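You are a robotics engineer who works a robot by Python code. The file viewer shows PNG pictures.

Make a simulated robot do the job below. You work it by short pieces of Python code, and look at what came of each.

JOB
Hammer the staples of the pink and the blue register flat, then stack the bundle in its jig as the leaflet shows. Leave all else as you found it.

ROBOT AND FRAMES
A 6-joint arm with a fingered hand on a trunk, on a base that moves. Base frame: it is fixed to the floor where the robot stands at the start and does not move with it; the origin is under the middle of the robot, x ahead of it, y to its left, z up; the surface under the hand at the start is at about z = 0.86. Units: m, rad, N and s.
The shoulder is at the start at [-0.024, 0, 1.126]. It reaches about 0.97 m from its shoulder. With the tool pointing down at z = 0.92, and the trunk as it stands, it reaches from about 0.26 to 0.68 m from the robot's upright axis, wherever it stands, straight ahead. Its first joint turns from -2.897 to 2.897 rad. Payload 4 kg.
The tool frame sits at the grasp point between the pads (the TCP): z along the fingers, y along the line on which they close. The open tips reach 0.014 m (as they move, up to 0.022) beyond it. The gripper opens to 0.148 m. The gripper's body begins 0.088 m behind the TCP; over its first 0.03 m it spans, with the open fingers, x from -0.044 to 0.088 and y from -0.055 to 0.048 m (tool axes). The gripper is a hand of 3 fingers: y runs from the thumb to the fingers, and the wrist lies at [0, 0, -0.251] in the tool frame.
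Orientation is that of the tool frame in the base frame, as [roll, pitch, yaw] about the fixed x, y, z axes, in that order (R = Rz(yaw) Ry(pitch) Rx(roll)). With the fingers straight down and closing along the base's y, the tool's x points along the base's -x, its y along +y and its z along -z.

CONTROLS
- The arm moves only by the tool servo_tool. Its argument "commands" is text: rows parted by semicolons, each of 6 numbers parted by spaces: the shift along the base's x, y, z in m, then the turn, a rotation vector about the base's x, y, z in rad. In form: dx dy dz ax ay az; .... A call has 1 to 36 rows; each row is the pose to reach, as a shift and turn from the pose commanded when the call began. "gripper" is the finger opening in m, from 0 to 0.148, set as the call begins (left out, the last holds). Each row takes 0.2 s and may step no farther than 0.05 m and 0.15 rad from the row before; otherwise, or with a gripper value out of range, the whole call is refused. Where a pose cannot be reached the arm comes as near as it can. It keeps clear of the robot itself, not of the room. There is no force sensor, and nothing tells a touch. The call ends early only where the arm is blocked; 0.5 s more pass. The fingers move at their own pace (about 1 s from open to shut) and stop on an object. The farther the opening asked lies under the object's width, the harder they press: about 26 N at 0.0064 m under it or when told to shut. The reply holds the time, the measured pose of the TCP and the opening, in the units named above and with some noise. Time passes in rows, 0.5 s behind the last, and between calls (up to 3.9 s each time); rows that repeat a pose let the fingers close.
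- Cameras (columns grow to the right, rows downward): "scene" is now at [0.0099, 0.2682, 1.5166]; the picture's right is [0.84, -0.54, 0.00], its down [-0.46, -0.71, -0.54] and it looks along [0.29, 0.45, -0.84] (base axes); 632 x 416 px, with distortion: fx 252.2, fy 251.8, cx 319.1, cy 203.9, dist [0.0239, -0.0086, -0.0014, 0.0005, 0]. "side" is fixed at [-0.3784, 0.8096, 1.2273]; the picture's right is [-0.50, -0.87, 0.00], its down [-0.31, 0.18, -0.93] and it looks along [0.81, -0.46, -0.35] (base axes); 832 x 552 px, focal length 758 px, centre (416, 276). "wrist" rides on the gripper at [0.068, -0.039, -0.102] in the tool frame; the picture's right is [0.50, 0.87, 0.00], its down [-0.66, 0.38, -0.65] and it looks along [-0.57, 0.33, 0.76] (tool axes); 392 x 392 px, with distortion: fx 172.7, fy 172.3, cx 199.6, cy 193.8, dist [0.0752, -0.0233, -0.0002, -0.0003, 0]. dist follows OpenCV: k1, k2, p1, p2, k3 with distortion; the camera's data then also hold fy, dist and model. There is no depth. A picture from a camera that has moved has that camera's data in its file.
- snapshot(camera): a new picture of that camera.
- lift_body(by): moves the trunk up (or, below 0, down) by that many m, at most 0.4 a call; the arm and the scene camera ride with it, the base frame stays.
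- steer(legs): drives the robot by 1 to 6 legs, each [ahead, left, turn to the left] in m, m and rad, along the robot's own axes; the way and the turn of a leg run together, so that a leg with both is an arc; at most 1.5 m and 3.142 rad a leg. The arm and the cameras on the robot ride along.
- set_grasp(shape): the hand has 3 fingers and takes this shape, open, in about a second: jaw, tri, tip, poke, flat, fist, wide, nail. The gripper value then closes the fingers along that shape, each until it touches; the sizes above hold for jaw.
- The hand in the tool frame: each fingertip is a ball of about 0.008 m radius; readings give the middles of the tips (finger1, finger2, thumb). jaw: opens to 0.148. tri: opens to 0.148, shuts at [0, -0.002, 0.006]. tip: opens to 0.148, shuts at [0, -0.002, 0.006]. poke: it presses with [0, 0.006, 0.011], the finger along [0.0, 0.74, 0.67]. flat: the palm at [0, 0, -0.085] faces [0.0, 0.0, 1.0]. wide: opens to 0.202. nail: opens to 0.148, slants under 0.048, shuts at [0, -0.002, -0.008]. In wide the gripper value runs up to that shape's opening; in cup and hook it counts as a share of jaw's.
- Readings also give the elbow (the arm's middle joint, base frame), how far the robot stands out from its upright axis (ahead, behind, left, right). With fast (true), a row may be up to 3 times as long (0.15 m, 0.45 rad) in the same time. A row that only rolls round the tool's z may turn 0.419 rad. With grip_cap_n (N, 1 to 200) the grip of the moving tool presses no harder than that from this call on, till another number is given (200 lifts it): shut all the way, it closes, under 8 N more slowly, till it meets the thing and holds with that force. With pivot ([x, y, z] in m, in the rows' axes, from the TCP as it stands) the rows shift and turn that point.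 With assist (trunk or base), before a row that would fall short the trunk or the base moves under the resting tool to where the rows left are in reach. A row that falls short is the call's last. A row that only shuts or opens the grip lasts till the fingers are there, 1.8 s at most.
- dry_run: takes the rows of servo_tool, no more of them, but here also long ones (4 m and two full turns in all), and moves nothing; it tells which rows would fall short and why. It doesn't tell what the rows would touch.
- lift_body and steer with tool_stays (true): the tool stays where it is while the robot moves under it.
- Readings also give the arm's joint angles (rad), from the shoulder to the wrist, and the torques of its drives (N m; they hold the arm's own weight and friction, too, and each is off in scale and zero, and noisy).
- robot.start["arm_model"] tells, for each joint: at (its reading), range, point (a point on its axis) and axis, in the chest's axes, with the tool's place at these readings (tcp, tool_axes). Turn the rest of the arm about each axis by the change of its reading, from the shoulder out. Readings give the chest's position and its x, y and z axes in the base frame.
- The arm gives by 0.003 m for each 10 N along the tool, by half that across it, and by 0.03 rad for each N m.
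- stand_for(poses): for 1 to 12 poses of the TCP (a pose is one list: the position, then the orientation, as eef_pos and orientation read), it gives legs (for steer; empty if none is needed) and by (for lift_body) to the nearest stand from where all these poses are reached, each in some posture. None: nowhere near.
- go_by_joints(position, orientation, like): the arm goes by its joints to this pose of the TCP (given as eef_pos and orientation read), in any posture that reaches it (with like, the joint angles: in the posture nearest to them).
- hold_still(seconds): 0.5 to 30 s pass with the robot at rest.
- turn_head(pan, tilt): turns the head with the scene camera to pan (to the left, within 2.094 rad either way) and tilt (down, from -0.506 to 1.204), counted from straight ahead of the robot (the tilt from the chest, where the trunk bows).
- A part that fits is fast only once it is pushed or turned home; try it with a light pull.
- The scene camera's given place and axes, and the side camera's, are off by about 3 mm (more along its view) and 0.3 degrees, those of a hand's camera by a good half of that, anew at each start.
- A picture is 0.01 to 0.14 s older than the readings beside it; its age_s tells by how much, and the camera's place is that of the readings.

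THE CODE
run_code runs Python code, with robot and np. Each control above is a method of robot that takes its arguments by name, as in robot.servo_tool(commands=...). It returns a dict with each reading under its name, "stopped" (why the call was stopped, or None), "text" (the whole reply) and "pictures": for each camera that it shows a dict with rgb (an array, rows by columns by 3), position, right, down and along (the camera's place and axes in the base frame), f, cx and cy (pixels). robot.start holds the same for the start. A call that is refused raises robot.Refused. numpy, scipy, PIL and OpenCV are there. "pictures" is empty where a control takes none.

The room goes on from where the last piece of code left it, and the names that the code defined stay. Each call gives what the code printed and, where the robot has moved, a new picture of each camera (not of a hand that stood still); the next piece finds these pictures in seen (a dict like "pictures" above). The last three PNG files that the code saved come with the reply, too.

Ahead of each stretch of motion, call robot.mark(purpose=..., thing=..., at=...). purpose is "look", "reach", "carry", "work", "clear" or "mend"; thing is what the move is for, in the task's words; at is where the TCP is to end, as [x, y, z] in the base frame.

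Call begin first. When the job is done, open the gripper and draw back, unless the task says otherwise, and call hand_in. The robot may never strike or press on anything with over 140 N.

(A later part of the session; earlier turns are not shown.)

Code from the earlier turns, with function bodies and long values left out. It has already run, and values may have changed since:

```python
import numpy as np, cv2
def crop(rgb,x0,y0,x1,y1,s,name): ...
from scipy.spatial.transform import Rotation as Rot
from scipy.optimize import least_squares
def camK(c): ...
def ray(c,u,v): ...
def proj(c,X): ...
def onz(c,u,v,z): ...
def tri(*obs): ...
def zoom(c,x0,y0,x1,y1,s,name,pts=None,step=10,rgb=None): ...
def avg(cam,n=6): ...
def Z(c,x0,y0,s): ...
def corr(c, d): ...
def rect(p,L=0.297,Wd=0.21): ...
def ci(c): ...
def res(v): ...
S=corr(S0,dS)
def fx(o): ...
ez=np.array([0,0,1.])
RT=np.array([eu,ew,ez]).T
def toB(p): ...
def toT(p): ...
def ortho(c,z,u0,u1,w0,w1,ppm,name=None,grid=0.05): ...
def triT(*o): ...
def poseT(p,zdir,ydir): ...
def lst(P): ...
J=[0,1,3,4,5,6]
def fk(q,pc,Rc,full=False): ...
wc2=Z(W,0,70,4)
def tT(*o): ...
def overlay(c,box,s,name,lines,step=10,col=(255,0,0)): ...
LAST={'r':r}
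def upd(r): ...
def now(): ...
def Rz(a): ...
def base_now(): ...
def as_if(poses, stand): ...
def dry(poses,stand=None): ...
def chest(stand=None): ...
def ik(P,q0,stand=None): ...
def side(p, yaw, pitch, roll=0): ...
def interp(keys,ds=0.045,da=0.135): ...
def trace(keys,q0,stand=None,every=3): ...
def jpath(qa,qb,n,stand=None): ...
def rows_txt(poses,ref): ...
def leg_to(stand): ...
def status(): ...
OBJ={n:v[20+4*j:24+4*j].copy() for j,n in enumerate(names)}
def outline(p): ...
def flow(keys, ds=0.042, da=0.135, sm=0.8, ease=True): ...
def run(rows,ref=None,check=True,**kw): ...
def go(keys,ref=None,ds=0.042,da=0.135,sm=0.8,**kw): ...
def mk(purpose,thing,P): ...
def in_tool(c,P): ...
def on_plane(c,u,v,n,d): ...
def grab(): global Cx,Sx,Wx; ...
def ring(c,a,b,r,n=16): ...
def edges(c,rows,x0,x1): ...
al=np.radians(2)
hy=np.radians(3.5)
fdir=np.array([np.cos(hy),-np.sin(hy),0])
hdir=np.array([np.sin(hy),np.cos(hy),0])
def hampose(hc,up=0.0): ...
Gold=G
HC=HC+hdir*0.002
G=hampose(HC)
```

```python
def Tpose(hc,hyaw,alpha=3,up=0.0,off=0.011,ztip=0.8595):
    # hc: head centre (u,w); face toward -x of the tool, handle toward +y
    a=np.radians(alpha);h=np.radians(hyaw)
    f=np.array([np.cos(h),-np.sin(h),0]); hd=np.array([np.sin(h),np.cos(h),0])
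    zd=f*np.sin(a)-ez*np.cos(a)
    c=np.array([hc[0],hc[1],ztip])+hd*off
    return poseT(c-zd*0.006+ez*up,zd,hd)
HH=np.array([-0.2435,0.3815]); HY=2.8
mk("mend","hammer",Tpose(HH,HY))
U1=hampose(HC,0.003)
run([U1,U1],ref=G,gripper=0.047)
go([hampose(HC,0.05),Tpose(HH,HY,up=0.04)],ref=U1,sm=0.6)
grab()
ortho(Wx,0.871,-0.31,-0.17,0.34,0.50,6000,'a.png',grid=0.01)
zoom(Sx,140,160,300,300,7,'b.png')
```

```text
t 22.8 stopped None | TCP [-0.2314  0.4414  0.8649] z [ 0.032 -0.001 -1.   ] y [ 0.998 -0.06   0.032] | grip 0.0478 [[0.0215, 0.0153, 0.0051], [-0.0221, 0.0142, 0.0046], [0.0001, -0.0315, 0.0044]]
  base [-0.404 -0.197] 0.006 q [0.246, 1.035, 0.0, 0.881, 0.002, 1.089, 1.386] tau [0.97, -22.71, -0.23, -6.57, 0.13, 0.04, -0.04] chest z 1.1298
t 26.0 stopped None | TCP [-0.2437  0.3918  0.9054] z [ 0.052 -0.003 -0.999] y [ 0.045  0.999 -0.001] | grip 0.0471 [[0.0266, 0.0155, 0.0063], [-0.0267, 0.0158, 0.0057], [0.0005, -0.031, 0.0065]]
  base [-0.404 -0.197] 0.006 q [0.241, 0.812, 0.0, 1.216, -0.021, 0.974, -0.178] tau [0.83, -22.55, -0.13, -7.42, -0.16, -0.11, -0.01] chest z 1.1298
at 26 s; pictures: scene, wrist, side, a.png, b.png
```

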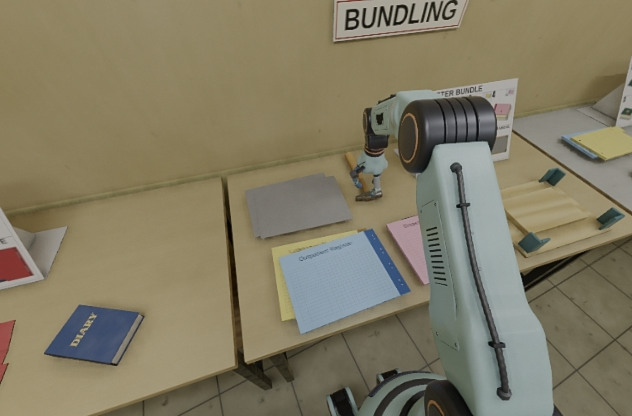

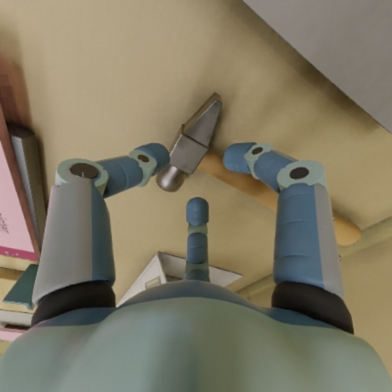

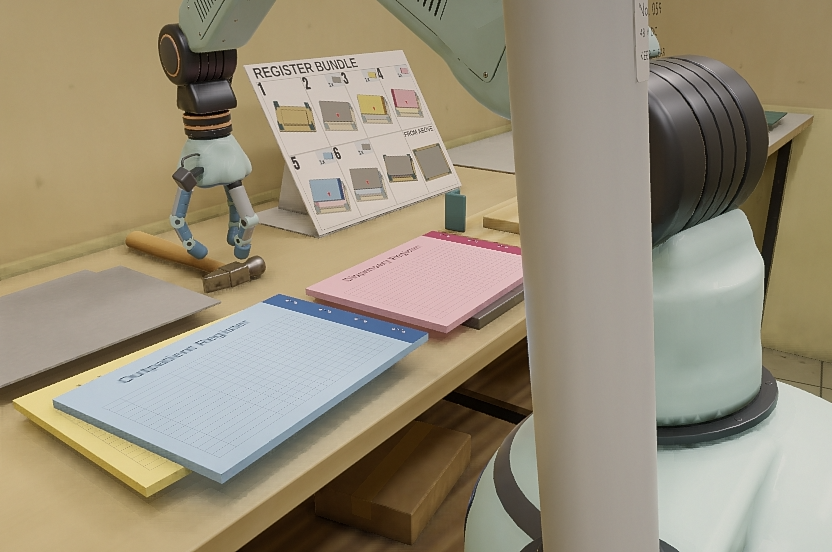

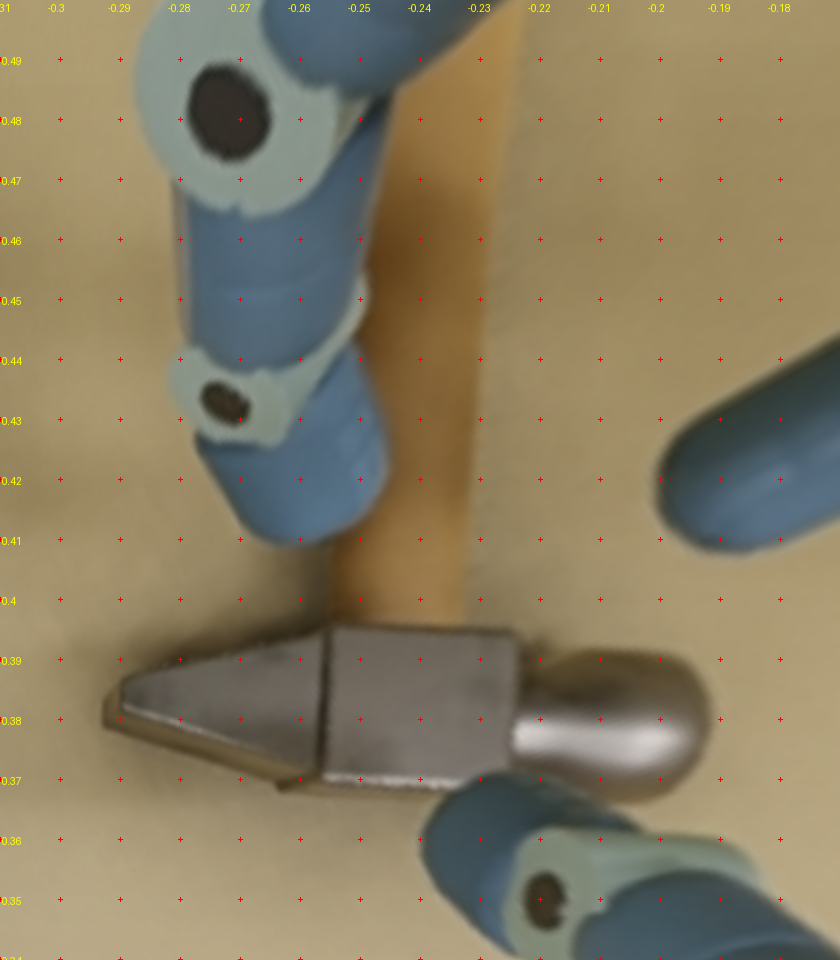

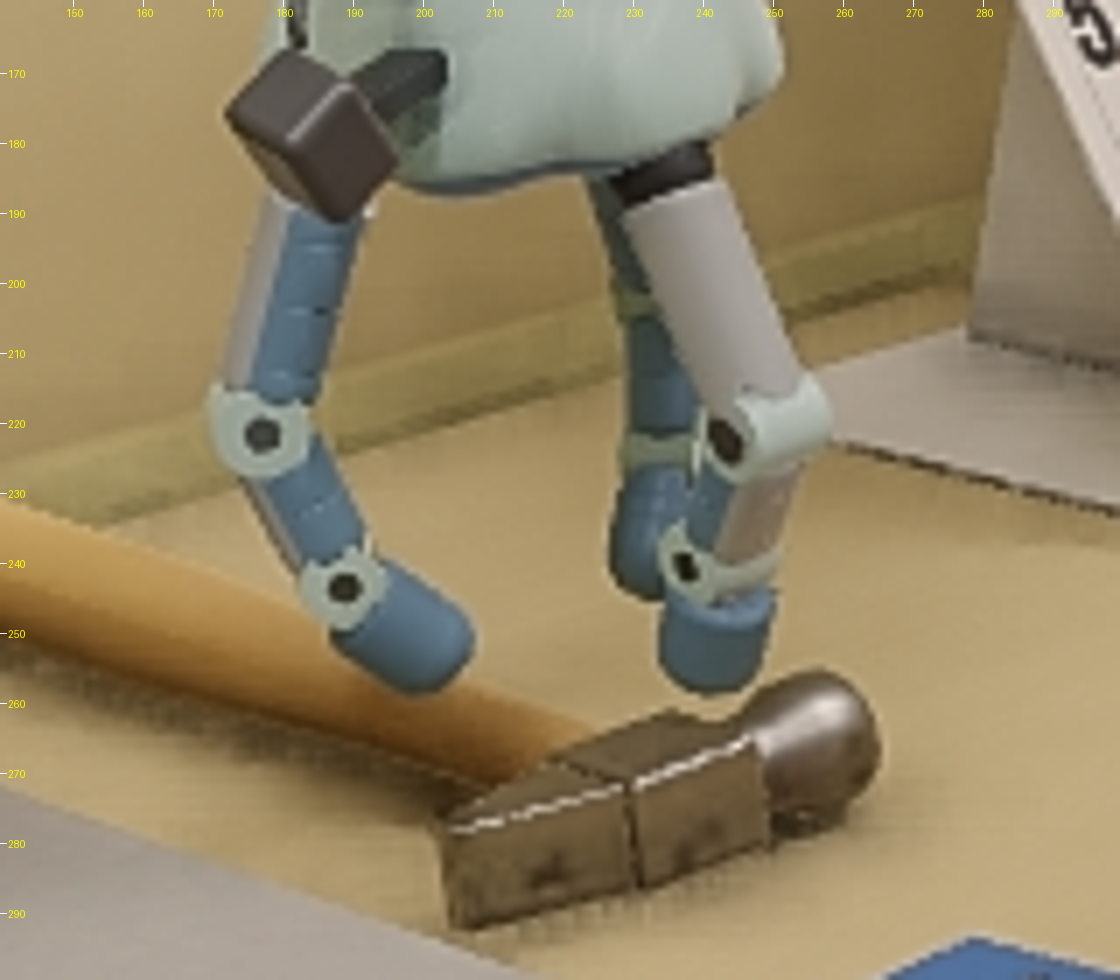

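```python
HH=np.array([-0.2408,0.382]); HY=2.3
G=Tpose(HH,HY,ztip=0.8608)
mk("reach","hammer",G)
go([Tpose(HH,HY,up=0.025),G],ds=0.012,gripper=0.062)
G2=Tpose(HH,HY,ztip=0.859)
run([G,G2,G2,G2,G2],ref=G,gripper=0.0)
grab(); Wg=Wx;Pg=now()
zoom(Wx,80,60,320,260,5,'a.png');zoom(Sx,140,200,300,310,7,'b.png')
```

```text
t 27.2 stopped None | TCP [-0.2396  0.3948  0.867 ] z [ 0.051 -0.003 -0.999] y [ 0.04   0.999 -0.001] | grip 0.0621 [[0.0347, 0.0201, 0.0061], [-0.0347, 0.0194, 0.006], [0.0001, -0.0389, 0.0066]]
  base [-0.404 -0.197] 0.006 q [0.243, 0.876, 0.0, 1.21, -0.023, 0.92, -0.187] tau [1.17, -23.11, -0.21, -7.02, -0.12, -0.09, -0.03] chest z 1.1298
t 29.8 stopped None | TCP [-0.2398  0.3934  0.8652] z [ 0.048 -0.004 -0.999] y [ 0.037  0.999 -0.003] | grip 0.0357 [[0.0159, 0.0096, 0.005], [-0.0153, 0.0084, 0.0051], [-0.0003, -0.0295, 0.0054]]
  base [-0.404 -0.197] 0.006 q [0.243, 0.88, 0.0, 1.208, -0.021, 0.918, -0.187] tau [0.89, -23.29, -0.24, -7.53, 0.07, -0.28, 0.01] chest z 1.1298
at 30 s; pictures: scene, wrist, side, a.png, b.png
```

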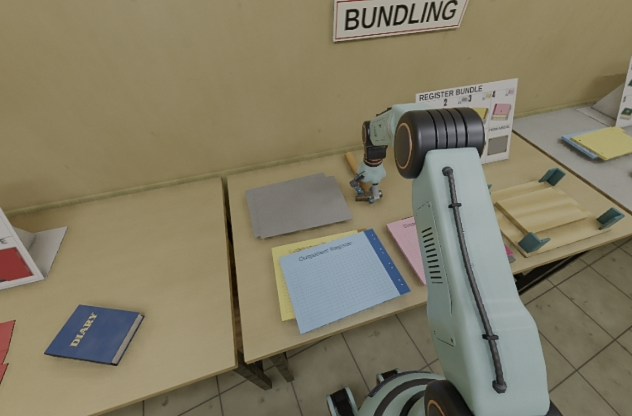

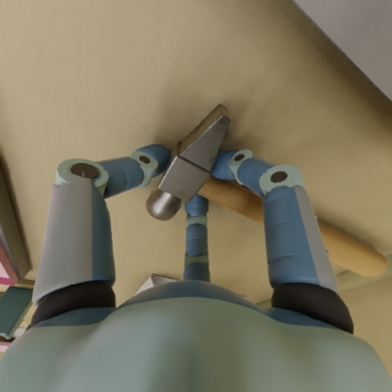

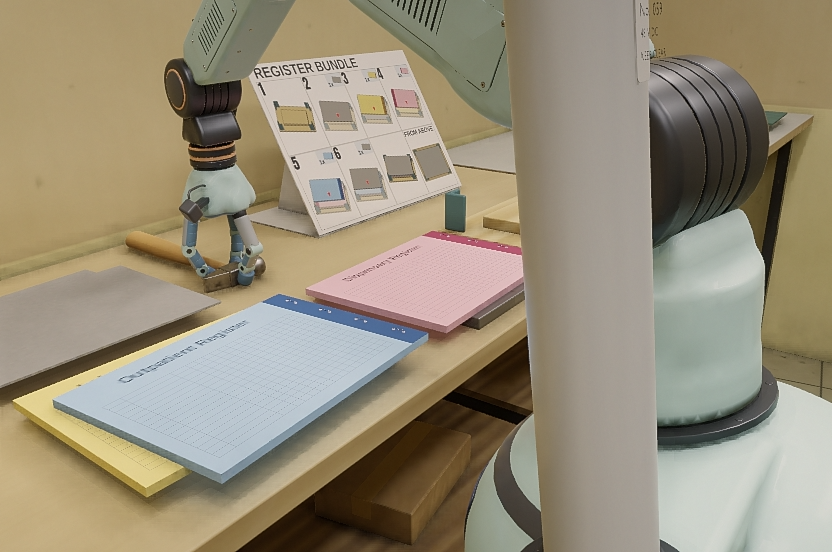

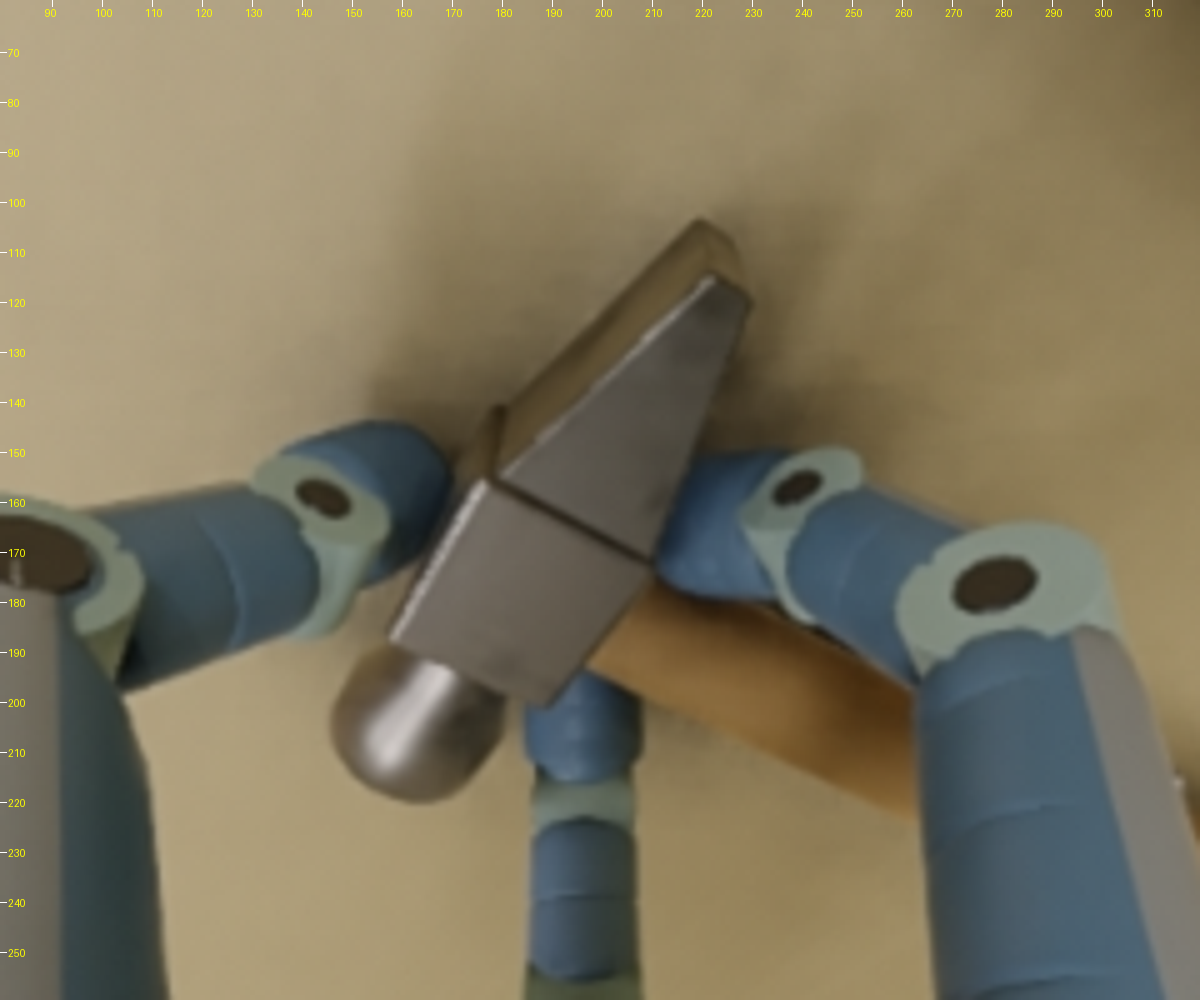

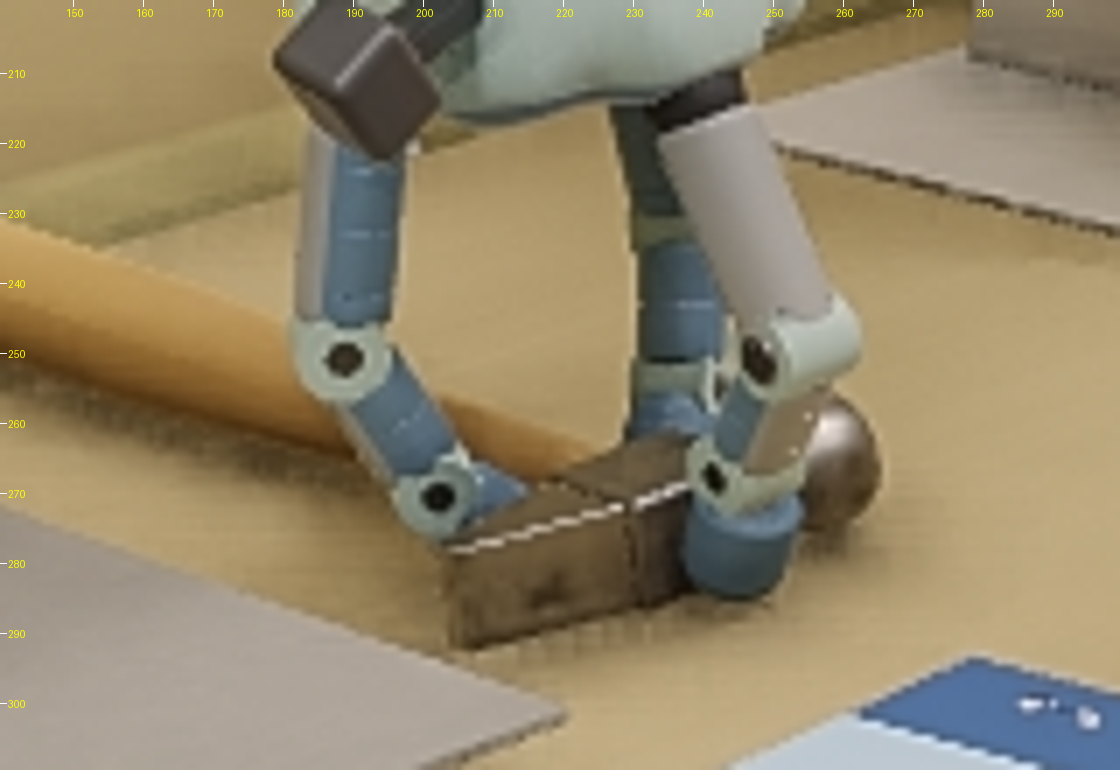

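```python
Pg=now(); GH=G2
mk("carry","hammer",side([0.04,0.2,0.99],-90,10))
go([Tpose(HH,HY,up=0.012),Tpose(HH+[0.004,-0.008],HY,up=0.05)],ref=G2,ds=0.015)
grab()
zoom(Wx,80,60,392,300,4,'a.png');zoom(Sx,100,150,300,310,6,'b.png')
```

```text
t 31.2 stopped None | TCP [-0.2357  0.3867  0.9161] z [ 0.05  -0.009 -0.999] y [ 0.039  0.999 -0.007] | grip 0.0358 [[0.0167, 0.0099, 0.0053], [-0.0151, 0.0084, 0.0048], [-0.0002, -0.0289, 0.0034]]
  base [-0.404 -0.197] 0.006 q [0.255, 0.789, 0.0, 1.23, -0.019, 0.99, -0.201] tau [1.01, -24.79, -0.24, -9.29, -0.16, -0.15, -0.04] chest z 1.1294
at 31 s; pictures: scene, wrist, side, a.png, b.png
```

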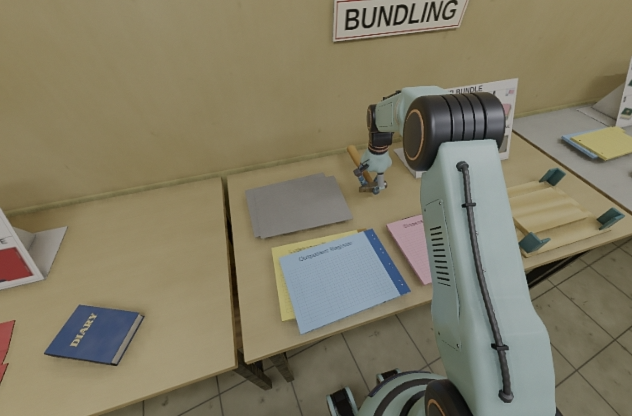

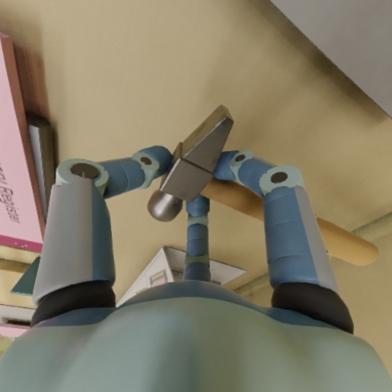

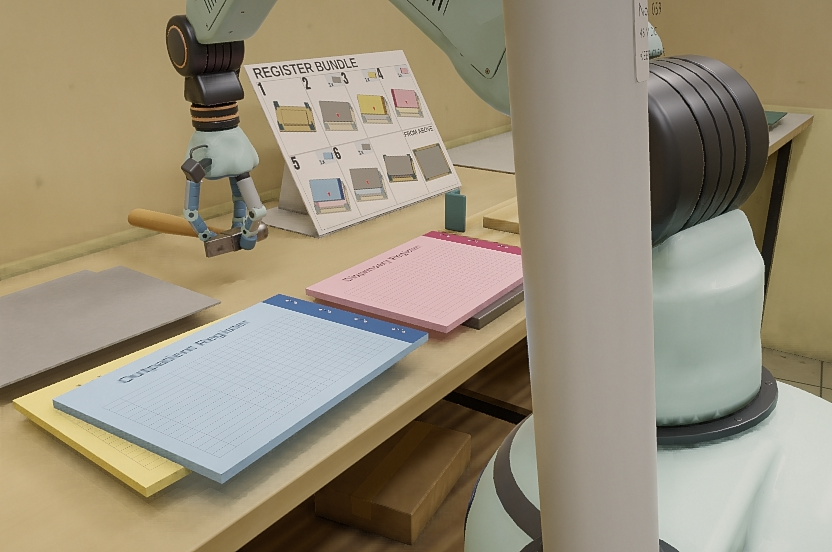

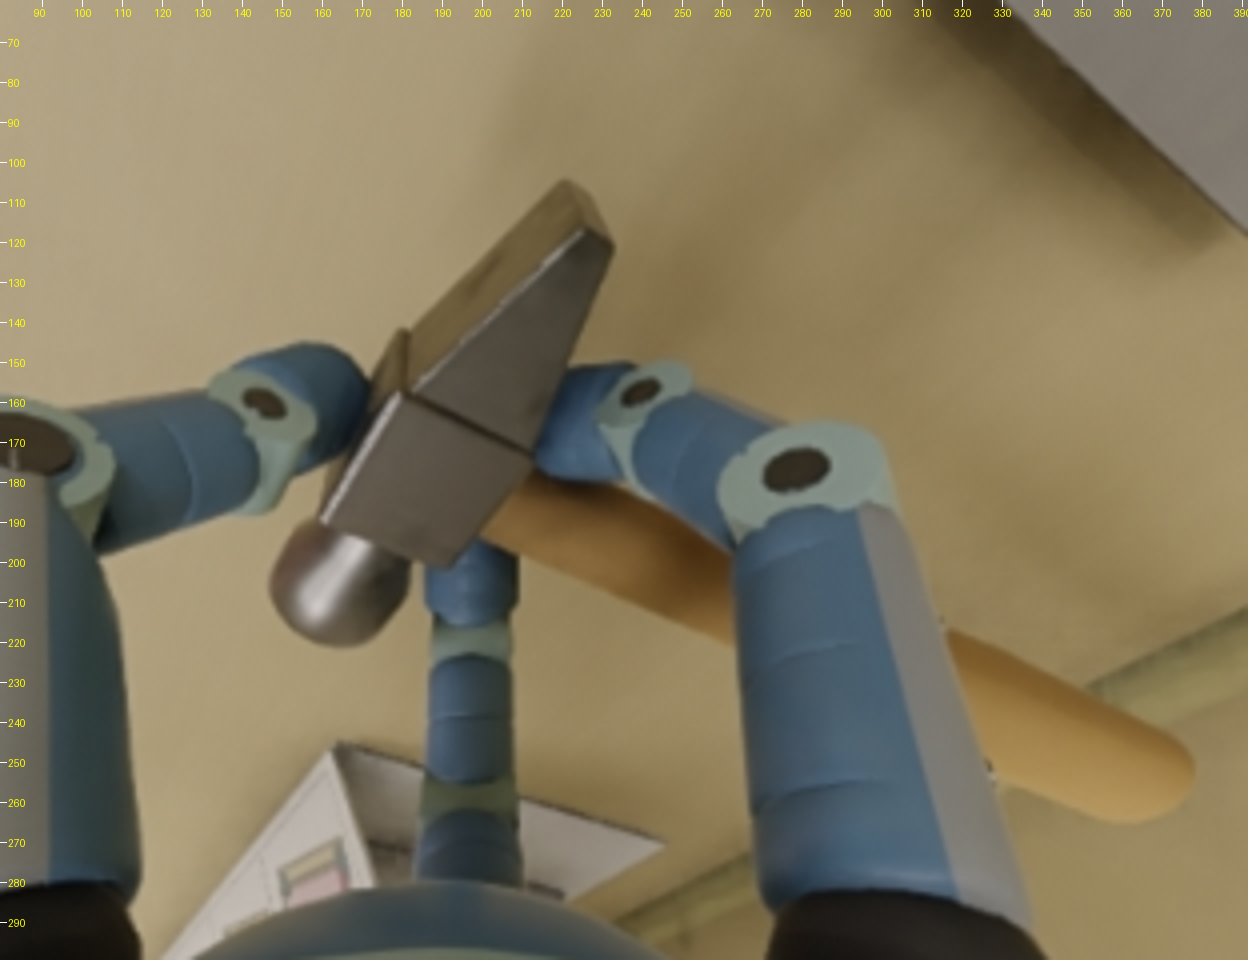

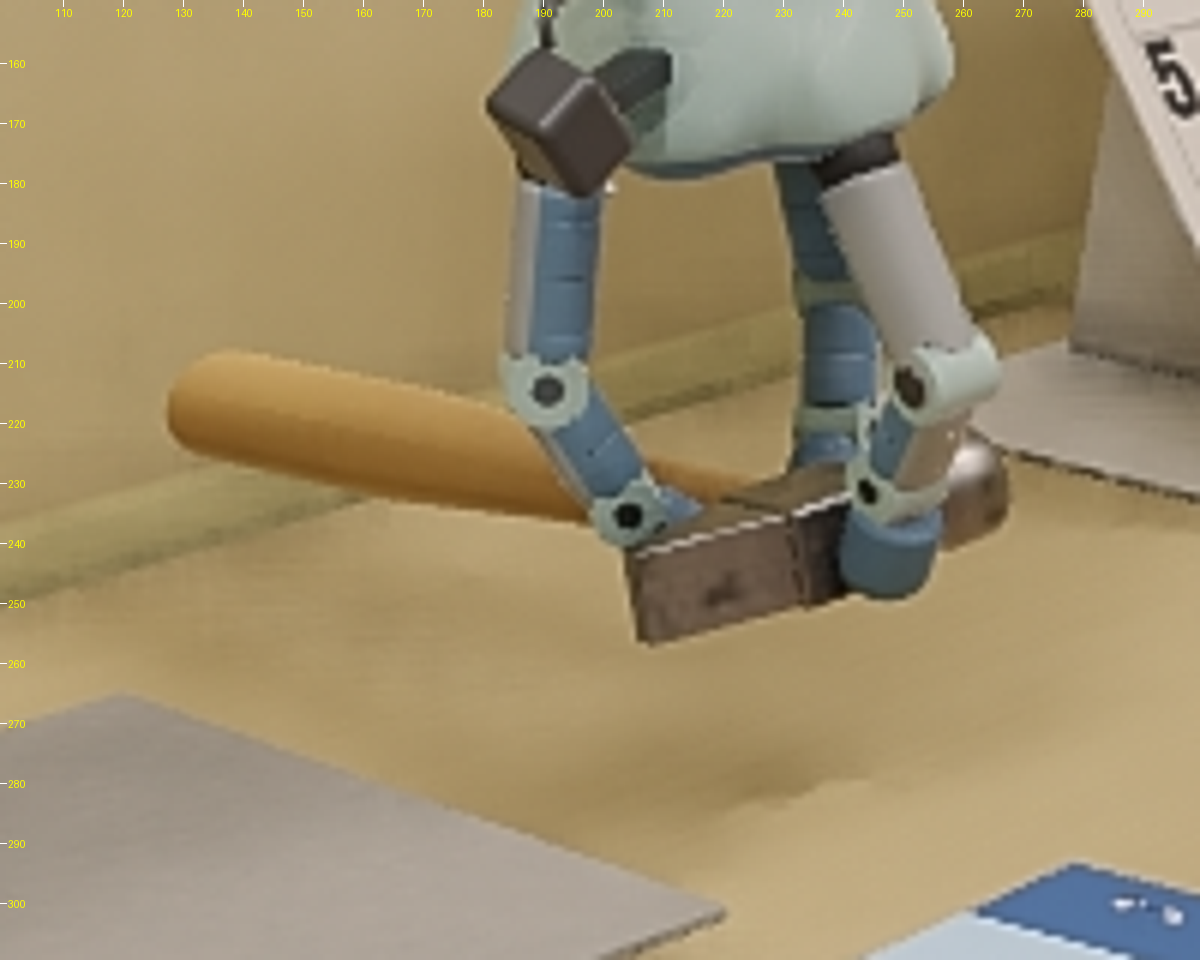

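```python
sb2=Z(S,240,270,6)
def local(p,X):
    a=p[3]; w_=np.array([np.cos(a),np.sin(a),0]); u_=np.array([np.sin(a),-np.cos(a),0]); d=X-p[:3]; return np.array([d@u_,d@w_,d[2]])
for q in [(283,184),(333,196),(483,237),(537,249),(695,293),(752,305),(920,353),(982,368)]:
    print(local(OBJ['blue'],onz(*sb2(*q),0.886)).round(4),end=' ')
print()
for q in [(751,228),(751,257),(749,325),(749,346),(747,405),(747,425),(745,472),(745,488)]:
    X=onz(*wc2(*q),0.8725); print(local(OBJ['pink'],X).round(4),toT(X).round(4))
# hammer in the tool frame
h=np.radians(HY); f_=np.array([np.cos(h),-np.sin(h),0]); hd_=np.array([np.sin(h),np.cos(h),0])
hc_t=Pg[1].T@(toB([HH[0],HH[1],0.8605])-Pg[0]); f_t=Pg[1].T@(RT@f_); hd_t=Pg[1].T@(RT@hd_)
hd_t=Rot.from_rotvec([np.radians(5),0,0]).apply(hd_t)
face_t=hc_t+0.045*f_t; end_t=hc_t+0.255*hd_t; print(hc_t,f_t,hd_t,face_t)
def strike(p,yaw=-90,pitch=11,rho=6):
    # p: place of the face's centre
    R=side([0,0,0],yaw,pitch,roll=90+rho)[1]
    if (R[:,0]@ez)<0: R=side([0,0,0],yaw,pitch,roll=-90-rho)[1]
    return toB(p)-R@face_t,R
K=strike([0.04,0.22,0.95]); print((RT.T@K[1]).T.round(3),RT.T@K[1]@f_t)
qn=np.array(LAST['r']['joint angles'])
qk,e=ik(K,[0.4,.6,0,2.1,-1.9,1.2,-1.8]); print(qk,e)
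qu,e=ik(Tpose([-0.2,0.36],HY,up=0.17),qn)
for p,R in jpath(qu,qk,10): print(toT(p).round(3),toT(p+R@end_t).round(3))
```

```text
[0.1343 0.0796 0.0014] [0.1348 0.0674 0.0014] [0.1345 0.03   0.0014] [0.1354 0.0178 0.0014] [ 0.1347 -0.0196  0.0014] [ 0.1359 -0.0317  0.0014] [ 0.1348 -0.0694  0.0014] [ 0.1354 -0.0822  0.0014] 
[ 0.1366 -0.0826  0.0015] [0.0441 0.0657 0.8725]
[ 0.1364 -0.0687  0.0015] [0.0435 0.0796 0.8725]
[ 0.1368 -0.0325  0.0015] [0.0429 0.1157 0.8725]
[ 0.1366 -0.0203  0.0015] [0.0424 0.128  0.8725]
[0.1371 0.0175 0.0015] [0.0419 0.1657 0.8725]
[0.1369 0.0315 0.0015] [0.0413 0.1797 0.8725]
[0.1376 0.0671 0.0015] [0.0411 0.2154 0.8725]
[0.1374 0.0802 0.0015] [0.0406 0.2284 0.8725]
[ 0.00081941 -0.01139464  0.00469562] [-0.99884168 -0.00349563  0.04799048] [-0.00361587  0.9963961   0.08474518] [-0.04412847 -0.01155195  0.00685519]
[[ 0.19   0.105  0.976]
 [ 0.02  -0.995  0.103]
 [ 0.982  0.    -0.191]] [-0.14250488 -0.1009309  -0.98463461]
[ 0.42587738  0.72434609  0.          1.8880148  -1.86975028  1.18238802
 -2.05380487] 5.340294763067632e-07
[-0.16   0.332  1.012] [-0.199  0.564  0.948]
[-0.122  0.295  0.998] [-0.205  0.497  0.888]
[-0.086  0.263  0.992] [-0.203  0.413  0.839]
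[-0.053  0.236  0.991] [-0.189  0.318  0.805]
[-0.024  0.216  0.993] [-0.164  0.219  0.793]
[0.    0.204 0.998] [-0.127  0.125  0.805]
[0.02  0.198 1.002] [-0.08   0.047  0.838]
[0.033 0.198 1.004] [-0.028 -0.009  0.89 ]
[0.041 0.204 1.002] [ 0.025 -0.034  0.952]
[0.042 0.213 0.996] [ 0.073 -0.028  1.015]
at 31 s; pictures: none, as the robot has not moved
```

```python
STP=[np.array([0.0425,0.0727]),np.array([0.0413,0.1222]),np.array([0.040,0.1722]),np.array([0.0388,0.222])]
def swing(Pa,Pb,n=24,lag=1.6,dip=0,lift=0.06,turn=np.pi):
    # from the lying grasp Pa to the striking pose Pb: handle swings round the left, face rolls down
    Ra=Pa[1]; ax=Ra@hd_t; ax[2]=0; ax/=np.linalg.norm(ax)
    Rend=Rz(turn)@Rot.from_rotvec(ax*np.radians(78)).as_matrix()@Ra
    E=Rot.from_matrix(Pb[1]@Rend.T).as_rotvec()
    out=[]
    for i in range(1,n+1):
        s=i/n
        R=Rz(turn*s)@Rot.from_rotvec(ax*np.radians(78)*s**lag).as_matrix()@Rot.from_rotvec(np.cross(ez,ax)*np.radians(dip)*np.sin(np.pi*s)).as_matrix()@Ra
        R=Rot.from_rotvec(E*s*s).as_matrix()@R
        k=s*(2-s)*0.5+0.5*s
        p=Pa[0]+(Pb[0]-Pa[0])*k; p=p+ez*lift*np.sin(np.pi*s**0.7)
        out.append((p,R))
    return out
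K=strike([STP[3][0],STP[3][1],0.925])
for lag,dip in [(1.6,10),(1.2,10)]:
    q=qn.copy(); print(lag,dip)
    for i,P in enumerate(swing(now(),K,lag=lag,dip=dip,lift=0.07)):
        q,e=ik(P,q)
        if i%2: print(toT(P[0]).round(3),toT(P[0]+P[1]@end_t).round(3),toT(P[0]-P[1][:,2]*.251).round(2),q[J].round(2),round(e,3))
```

```text
1.6 10
[-0.202  0.366  0.959] [-0.255  0.601  0.92 ] [-0.21  0.38  1.21] [ 0.32  0.73  1.22 -0.01  1.1  -0.54] 0.0
[-0.17   0.346  0.984] [-0.284  0.556  0.934] [-0.18  0.37  1.23] [ 0.38  0.72  1.17 -0.01  1.21 -0.87] 0.0
[-0.141  0.328  1.   ] [-0.308  0.496  0.941] [-0.15  0.37  1.25] [ 0.43  0.74  1.09 -0.03  1.33 -1.18] 0.0
[-0.113  0.31   1.01 ] [-0.32   0.423  0.945] [-0.12  0.37  1.25] [ 0.46  0.78  1.   -0.09  1.45 -1.47] 0.0
[-0.087  0.294  1.015] [-0.317  0.34   0.947] [-0.11  0.38  1.25] [ 0.47  0.82  0.93 -0.18  1.53 -1.76] 0.0
[-0.063  0.279  1.016] [-0.297  0.255  0.95 ] [-0.11  0.38  1.24] [ 0.47  0.85  0.91 -0.3   1.57 -2.02] 0.0
[-0.041  0.266  1.013] [-0.259  0.173  0.954] [-0.12  0.38  1.22] [ 0.46  0.85  0.95 -0.44  1.54 -2.24] 0.0
[-0.021  0.253  1.008] [-0.205  0.1    0.96 ] [-0.13  0.38  1.19] [ 0.44  0.83  1.07 -0.61  1.46 -2.41] 0.0
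[-0.003  0.242  1.   ] [-0.14   0.043  0.968] [-0.16  0.36  1.16] [ 0.41  0.8   1.25 -0.83  1.34 -2.48] 0.0
[0.014 0.232 0.991] [-0.069  0.003  0.977] [-0.18  0.32  1.12] [ 0.39  0.76  1.46 -1.1   1.21 -2.44] 0.0
[0.028 0.223 0.981] [ 0.002 -0.02   0.985] [-0.2   0.28  1.07] [ 0.39  0.75  1.67 -1.46  1.14 -2.27] 0.0
[0.041 0.215 0.971] [ 0.071 -0.026  0.99 ] [-0.21  0.22  1.02] [ 0.42  0.78  1.87 -1.88  1.2  -2.02] 0.0
1.2 10
[-0.202  0.366  0.959] [-0.257  0.601  0.921] [-0.2   0.38  1.21] [ 0.34  0.74  1.19  0.04  1.14 -0.57] 0.0
[-0.17   0.346  0.984] [-0.288  0.555  0.935] [-0.16  0.38  1.23] [ 0.4   0.77  1.07  0.05  1.32 -0.91] 0.0
[-0.141  0.328  1.   ] [-0.312  0.492  0.943] [-0.13  0.39  1.24] [ 0.44  0.84  0.92  0.01  1.51 -1.22] 0.0
[-0.113  0.31   1.01 ] [-0.324  0.416  0.947] [-0.11  0.4   1.24] [ 0.46  0.91  0.76 -0.08  1.68 -1.51] 0.0
[-0.087  0.294  1.015] [-0.32   0.332  0.951] [-0.1   0.41  1.24] [ 0.46  0.98  0.65 -0.21  1.79 -1.8 ] 0.0
[-0.063  0.279  1.016] [-0.297  0.246  0.955] [-0.11  0.41  1.22] [ 0.45  1.    0.65 -0.36  1.8  -2.07] 0.0
[-0.041  0.266  1.013] [-0.257  0.165  0.96 ] [-0.12  0.41  1.2 ] [ 0.43  0.96  0.79 -0.52  1.71 -2.27] 0.0
[-0.021  0.253  1.008] [-0.203  0.096  0.966] [-0.15  0.4   1.17] [ 0.41  0.9   0.99 -0.7   1.57 -2.4 ] 0.0
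[-0.003  0.242  1.   ] [-0.138  0.041  0.973] [-0.17  0.37  1.14] [ 0.39  0.84  1.22 -0.9   1.41 -2.45] 0.0
[0.014 0.232 0.991] [-0.068  0.002  0.98 ] [-0.19  0.33  1.1 ] [ 0.37  0.8   1.45 -1.16  1.27 -2.4 ] 0.0
[0.028 0.223 0.981] [ 0.003 -0.02   0.986] [-0.2   0.28  1.06] [ 0.38  0.77  1.67 -1.49  1.18 -2.24] 0.0
[0.041 0.215 0.971] [ 0.071 -0.026  0.99 ] [-0.21  0.22  1.02] [ 0.42  0.78  1.87 -1.88  1.2  -2.02] 0.0
at 31 s; pictures: none, as the robot has not moved
```

```python
mk("carry","hammer",K)
P0=now()
rows=flow([P0]+swing(P0,K,lag=1.6,dip=6,lift=0.07),ds=0.04,da=0.125,sm=0.3); print(len(rows))
run(rows,P0)
grab()
zoom(Wx,80,60,392,300,4,'a.png');zoom(Sx,330,100,540,290,6,'b.png')
```

```text
30
t 37.6 stopped None | TCP [0.0393 0.2155 0.9705] z [ 0.981 -0.003 -0.195] y [ 0.016 -0.995  0.095] | grip 0.0337 [[0.0136, 0.0118, 0.0048], [-0.0158, 0.0092, 0.0054], [0.0005, -0.0278, 0.0054]]
  base [-0.404 -0.197] 0.006 q [0.417, 0.785, 0.0, 1.861, -1.871, 1.194, -2.014] tau [2.05, -22.02, -0.52, -5.66, -0.81, 1.92, -0.19] chest z 1.1294
at 38 s; pictures: scene, wrist, side, a.png, b.png
```

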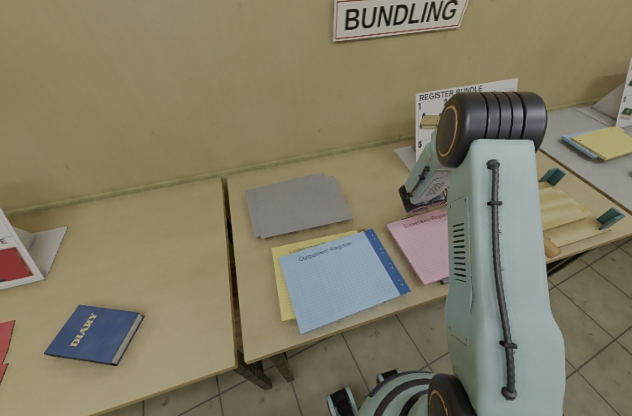

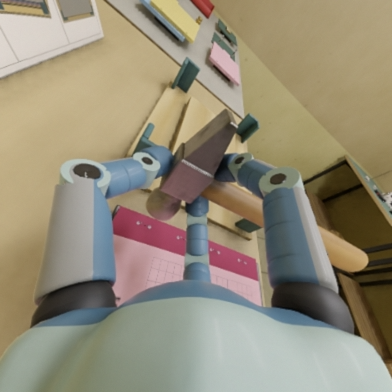

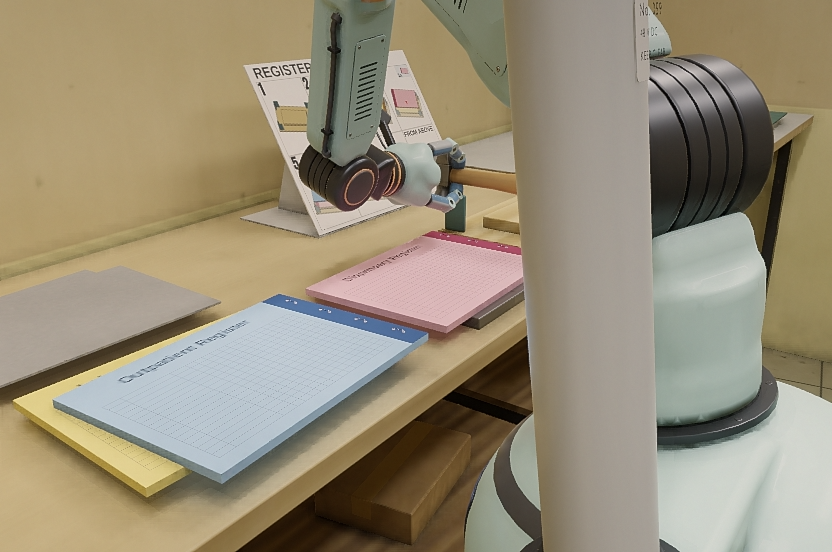

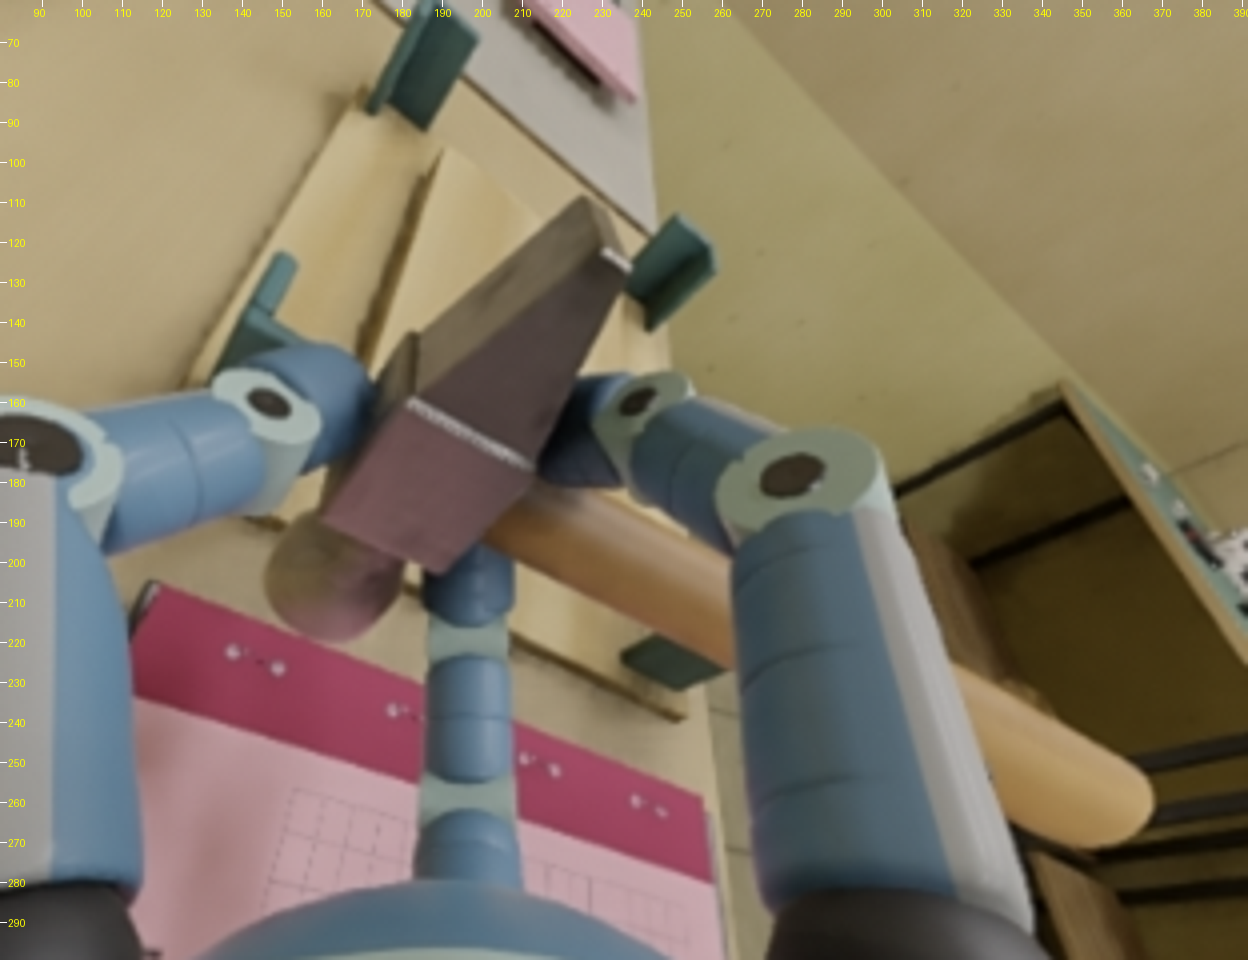

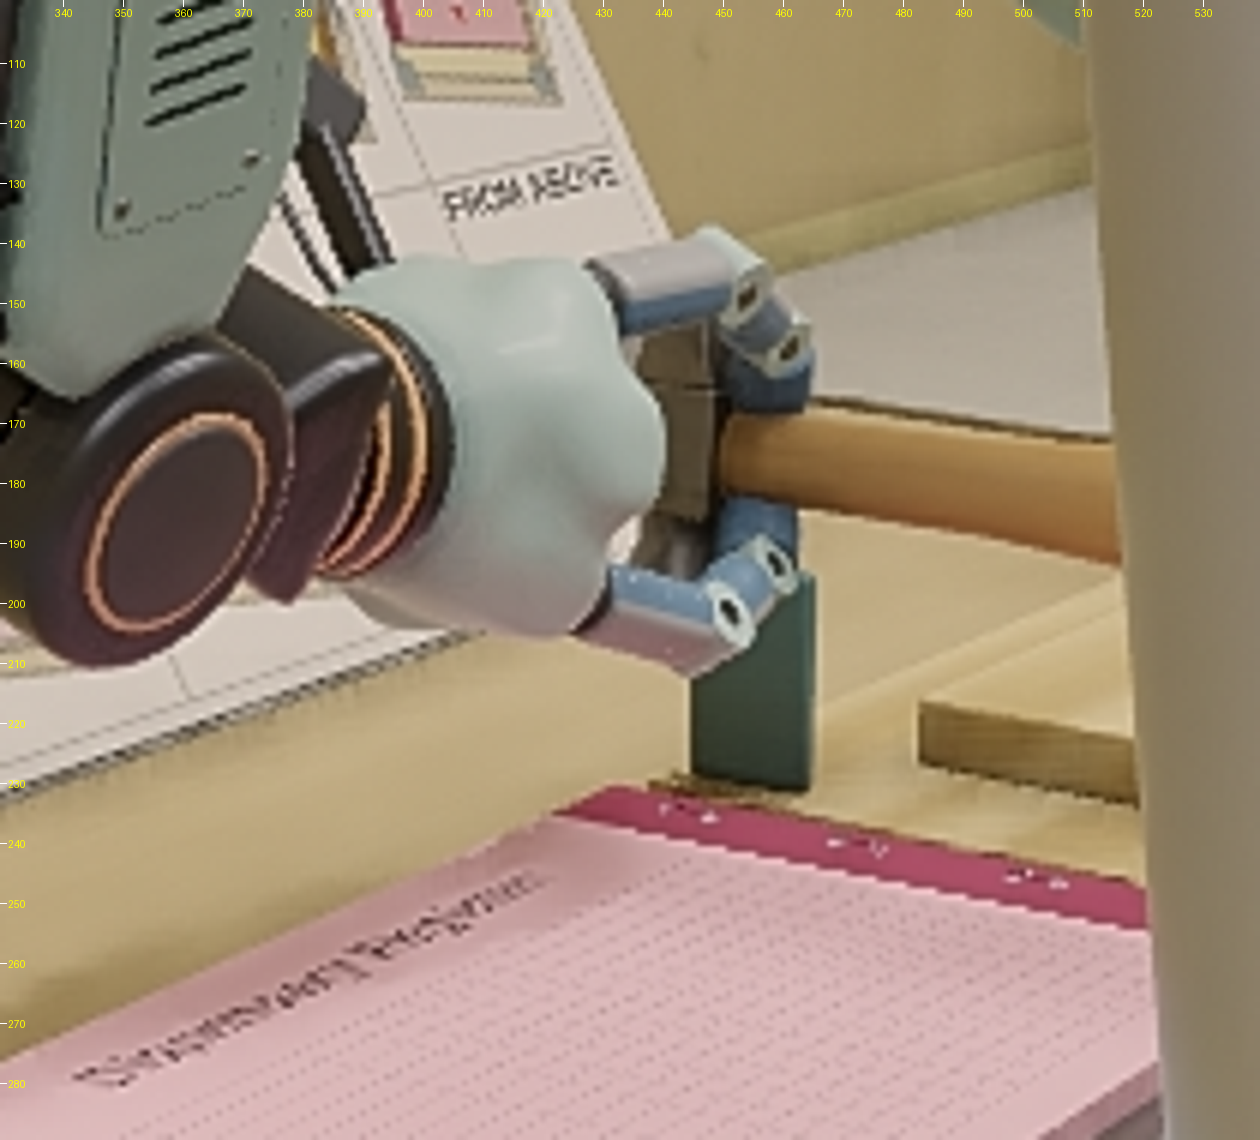

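```python
wg=Z(Wg,80,60,5)
Hb=np.array([f_,hd_,ez]).T; Hc0=np.array([HH[0],HH[1],0.8605])
gp=[((490,480),.871),((655,565),.871),((548,708),.871),((390,642),.871),((712,277),.871),((753,302),.871),((700,218),.850),((500,405),.850)]
HM=np.array([Hb.T@(toT(onz(*wg(*q),z))-Hc0) for q,z in gp]); print(HM.round(4))
endp=Hb.T@(toT(onz(Wg,380,265.5,0.861))-Hc0); print(endp)
def fit_hammer(Wc,P,px,endpx):
    c=in_tool(Wc,P); M=np.r_[HM,[endp]]; px=np.array(list(px)+[endpx],float)
    R0=np.array([f_t,hd_t,np.cross(f_t,hd_t)]).T; U,_,Vt=np.linalg.svd(R0);R0=U@Vt
    wgt=np.r_[np.ones(len(HM)),0.5][:,None]
    def f(x): return np.r_[((proj(c,M@(Rot.from_rotvec(x[3:]).as_matrix()@R0).T+hc_t+x[:3])-px)*wgt).ravel(),x[:3]/0.003*0.5]
    o=least_squares(f,np.zeros(6)); x=o.x
    return hc_t+x[:3],Rot.from_rotvec(x[3:]).as_matrix()@R0,np.abs(o.fun).max()
px=[(80+a/4,60+b/4) for a,b in[(412,400),(535,468),(440,573),(322,520),(603,250),(632,272),(585,196),(412,332)]]
hp,hR,e=fit_hammer(Wx,now(),px,(80+1120/4,60+800/4)); print(hp,hR.T.round(3),e)
Pn=now(); print('face dir',RT.T@Pn[1]@hR[:,0],'face',toT(Pn[0]+Pn[1]@(hp+0.045*hR[:,0])))
w4=Z(Wx,80,60,4)
for q in [(233,652),(278,668),(393,710),(525,758),(555,770),(636,801),(661,811),(160,582),(702,797)]: print(toT(onz(*w4(*q),0.8725)).round(4))
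def hlines(hp,hR,P):
    L=[]
    for d,r in[(0.045,0.0125),(0.041,0.0125)]:
        L.append([toT(P[0]+P[1]@x) for x in ring(hp+d*hR[:,0],hR[:,1],hR[:,2],r)])
    L.append([toT(P[0]+P[1]@(hp+t*hR[:,1])) for t in(0,0.255)])
    return L
overlay(Wx,(120,150,260,260),9,'a.png',hlines(hp,hR,Pn)); overlay(Sx,(400,130,530,260),9,'b.png',hlines(hp,hR,Pn))
W_before=Wx
```

```text
[[-0.0162 -0.0111  0.0105]
 [-0.0159  0.013   0.0105]
 [ 0.0154  0.0136  0.0105]
 [ 0.0153 -0.0121  0.0105]
 [-0.0491 -0.0016  0.0105]
 [-0.0492  0.0035  0.0105]
 [-0.0486 -0.0013 -0.0105]
 [-0.015  -0.0117 -0.0105]]
[0.00155462 0.25579712 0.0005    ]
[-0.0007936  -0.00986278  0.00423311] [[-0.996 -0.06   0.065]
 [-0.057  0.997  0.054]
 [-0.068  0.05  -0.996]] 0.5891638943489568
face dir [-0.13130788 -0.03656753 -0.99066698] face [0.037239   0.22359879 0.9233798 ]
[0.0412 0.2272 0.8725]
[0.0416 0.2142 0.8725]
[0.0426 0.1773 0.8725]
[0.0443 0.1271 0.8725]
[0.0445 0.1144 0.8725]
[0.0454 0.0773 0.8725]
[0.0456 0.065  0.8725]
[0.0523 0.2514 0.8725]
[0.0576 0.0421 0.8725]
at 38 s; pictures: a.png, b.png
```

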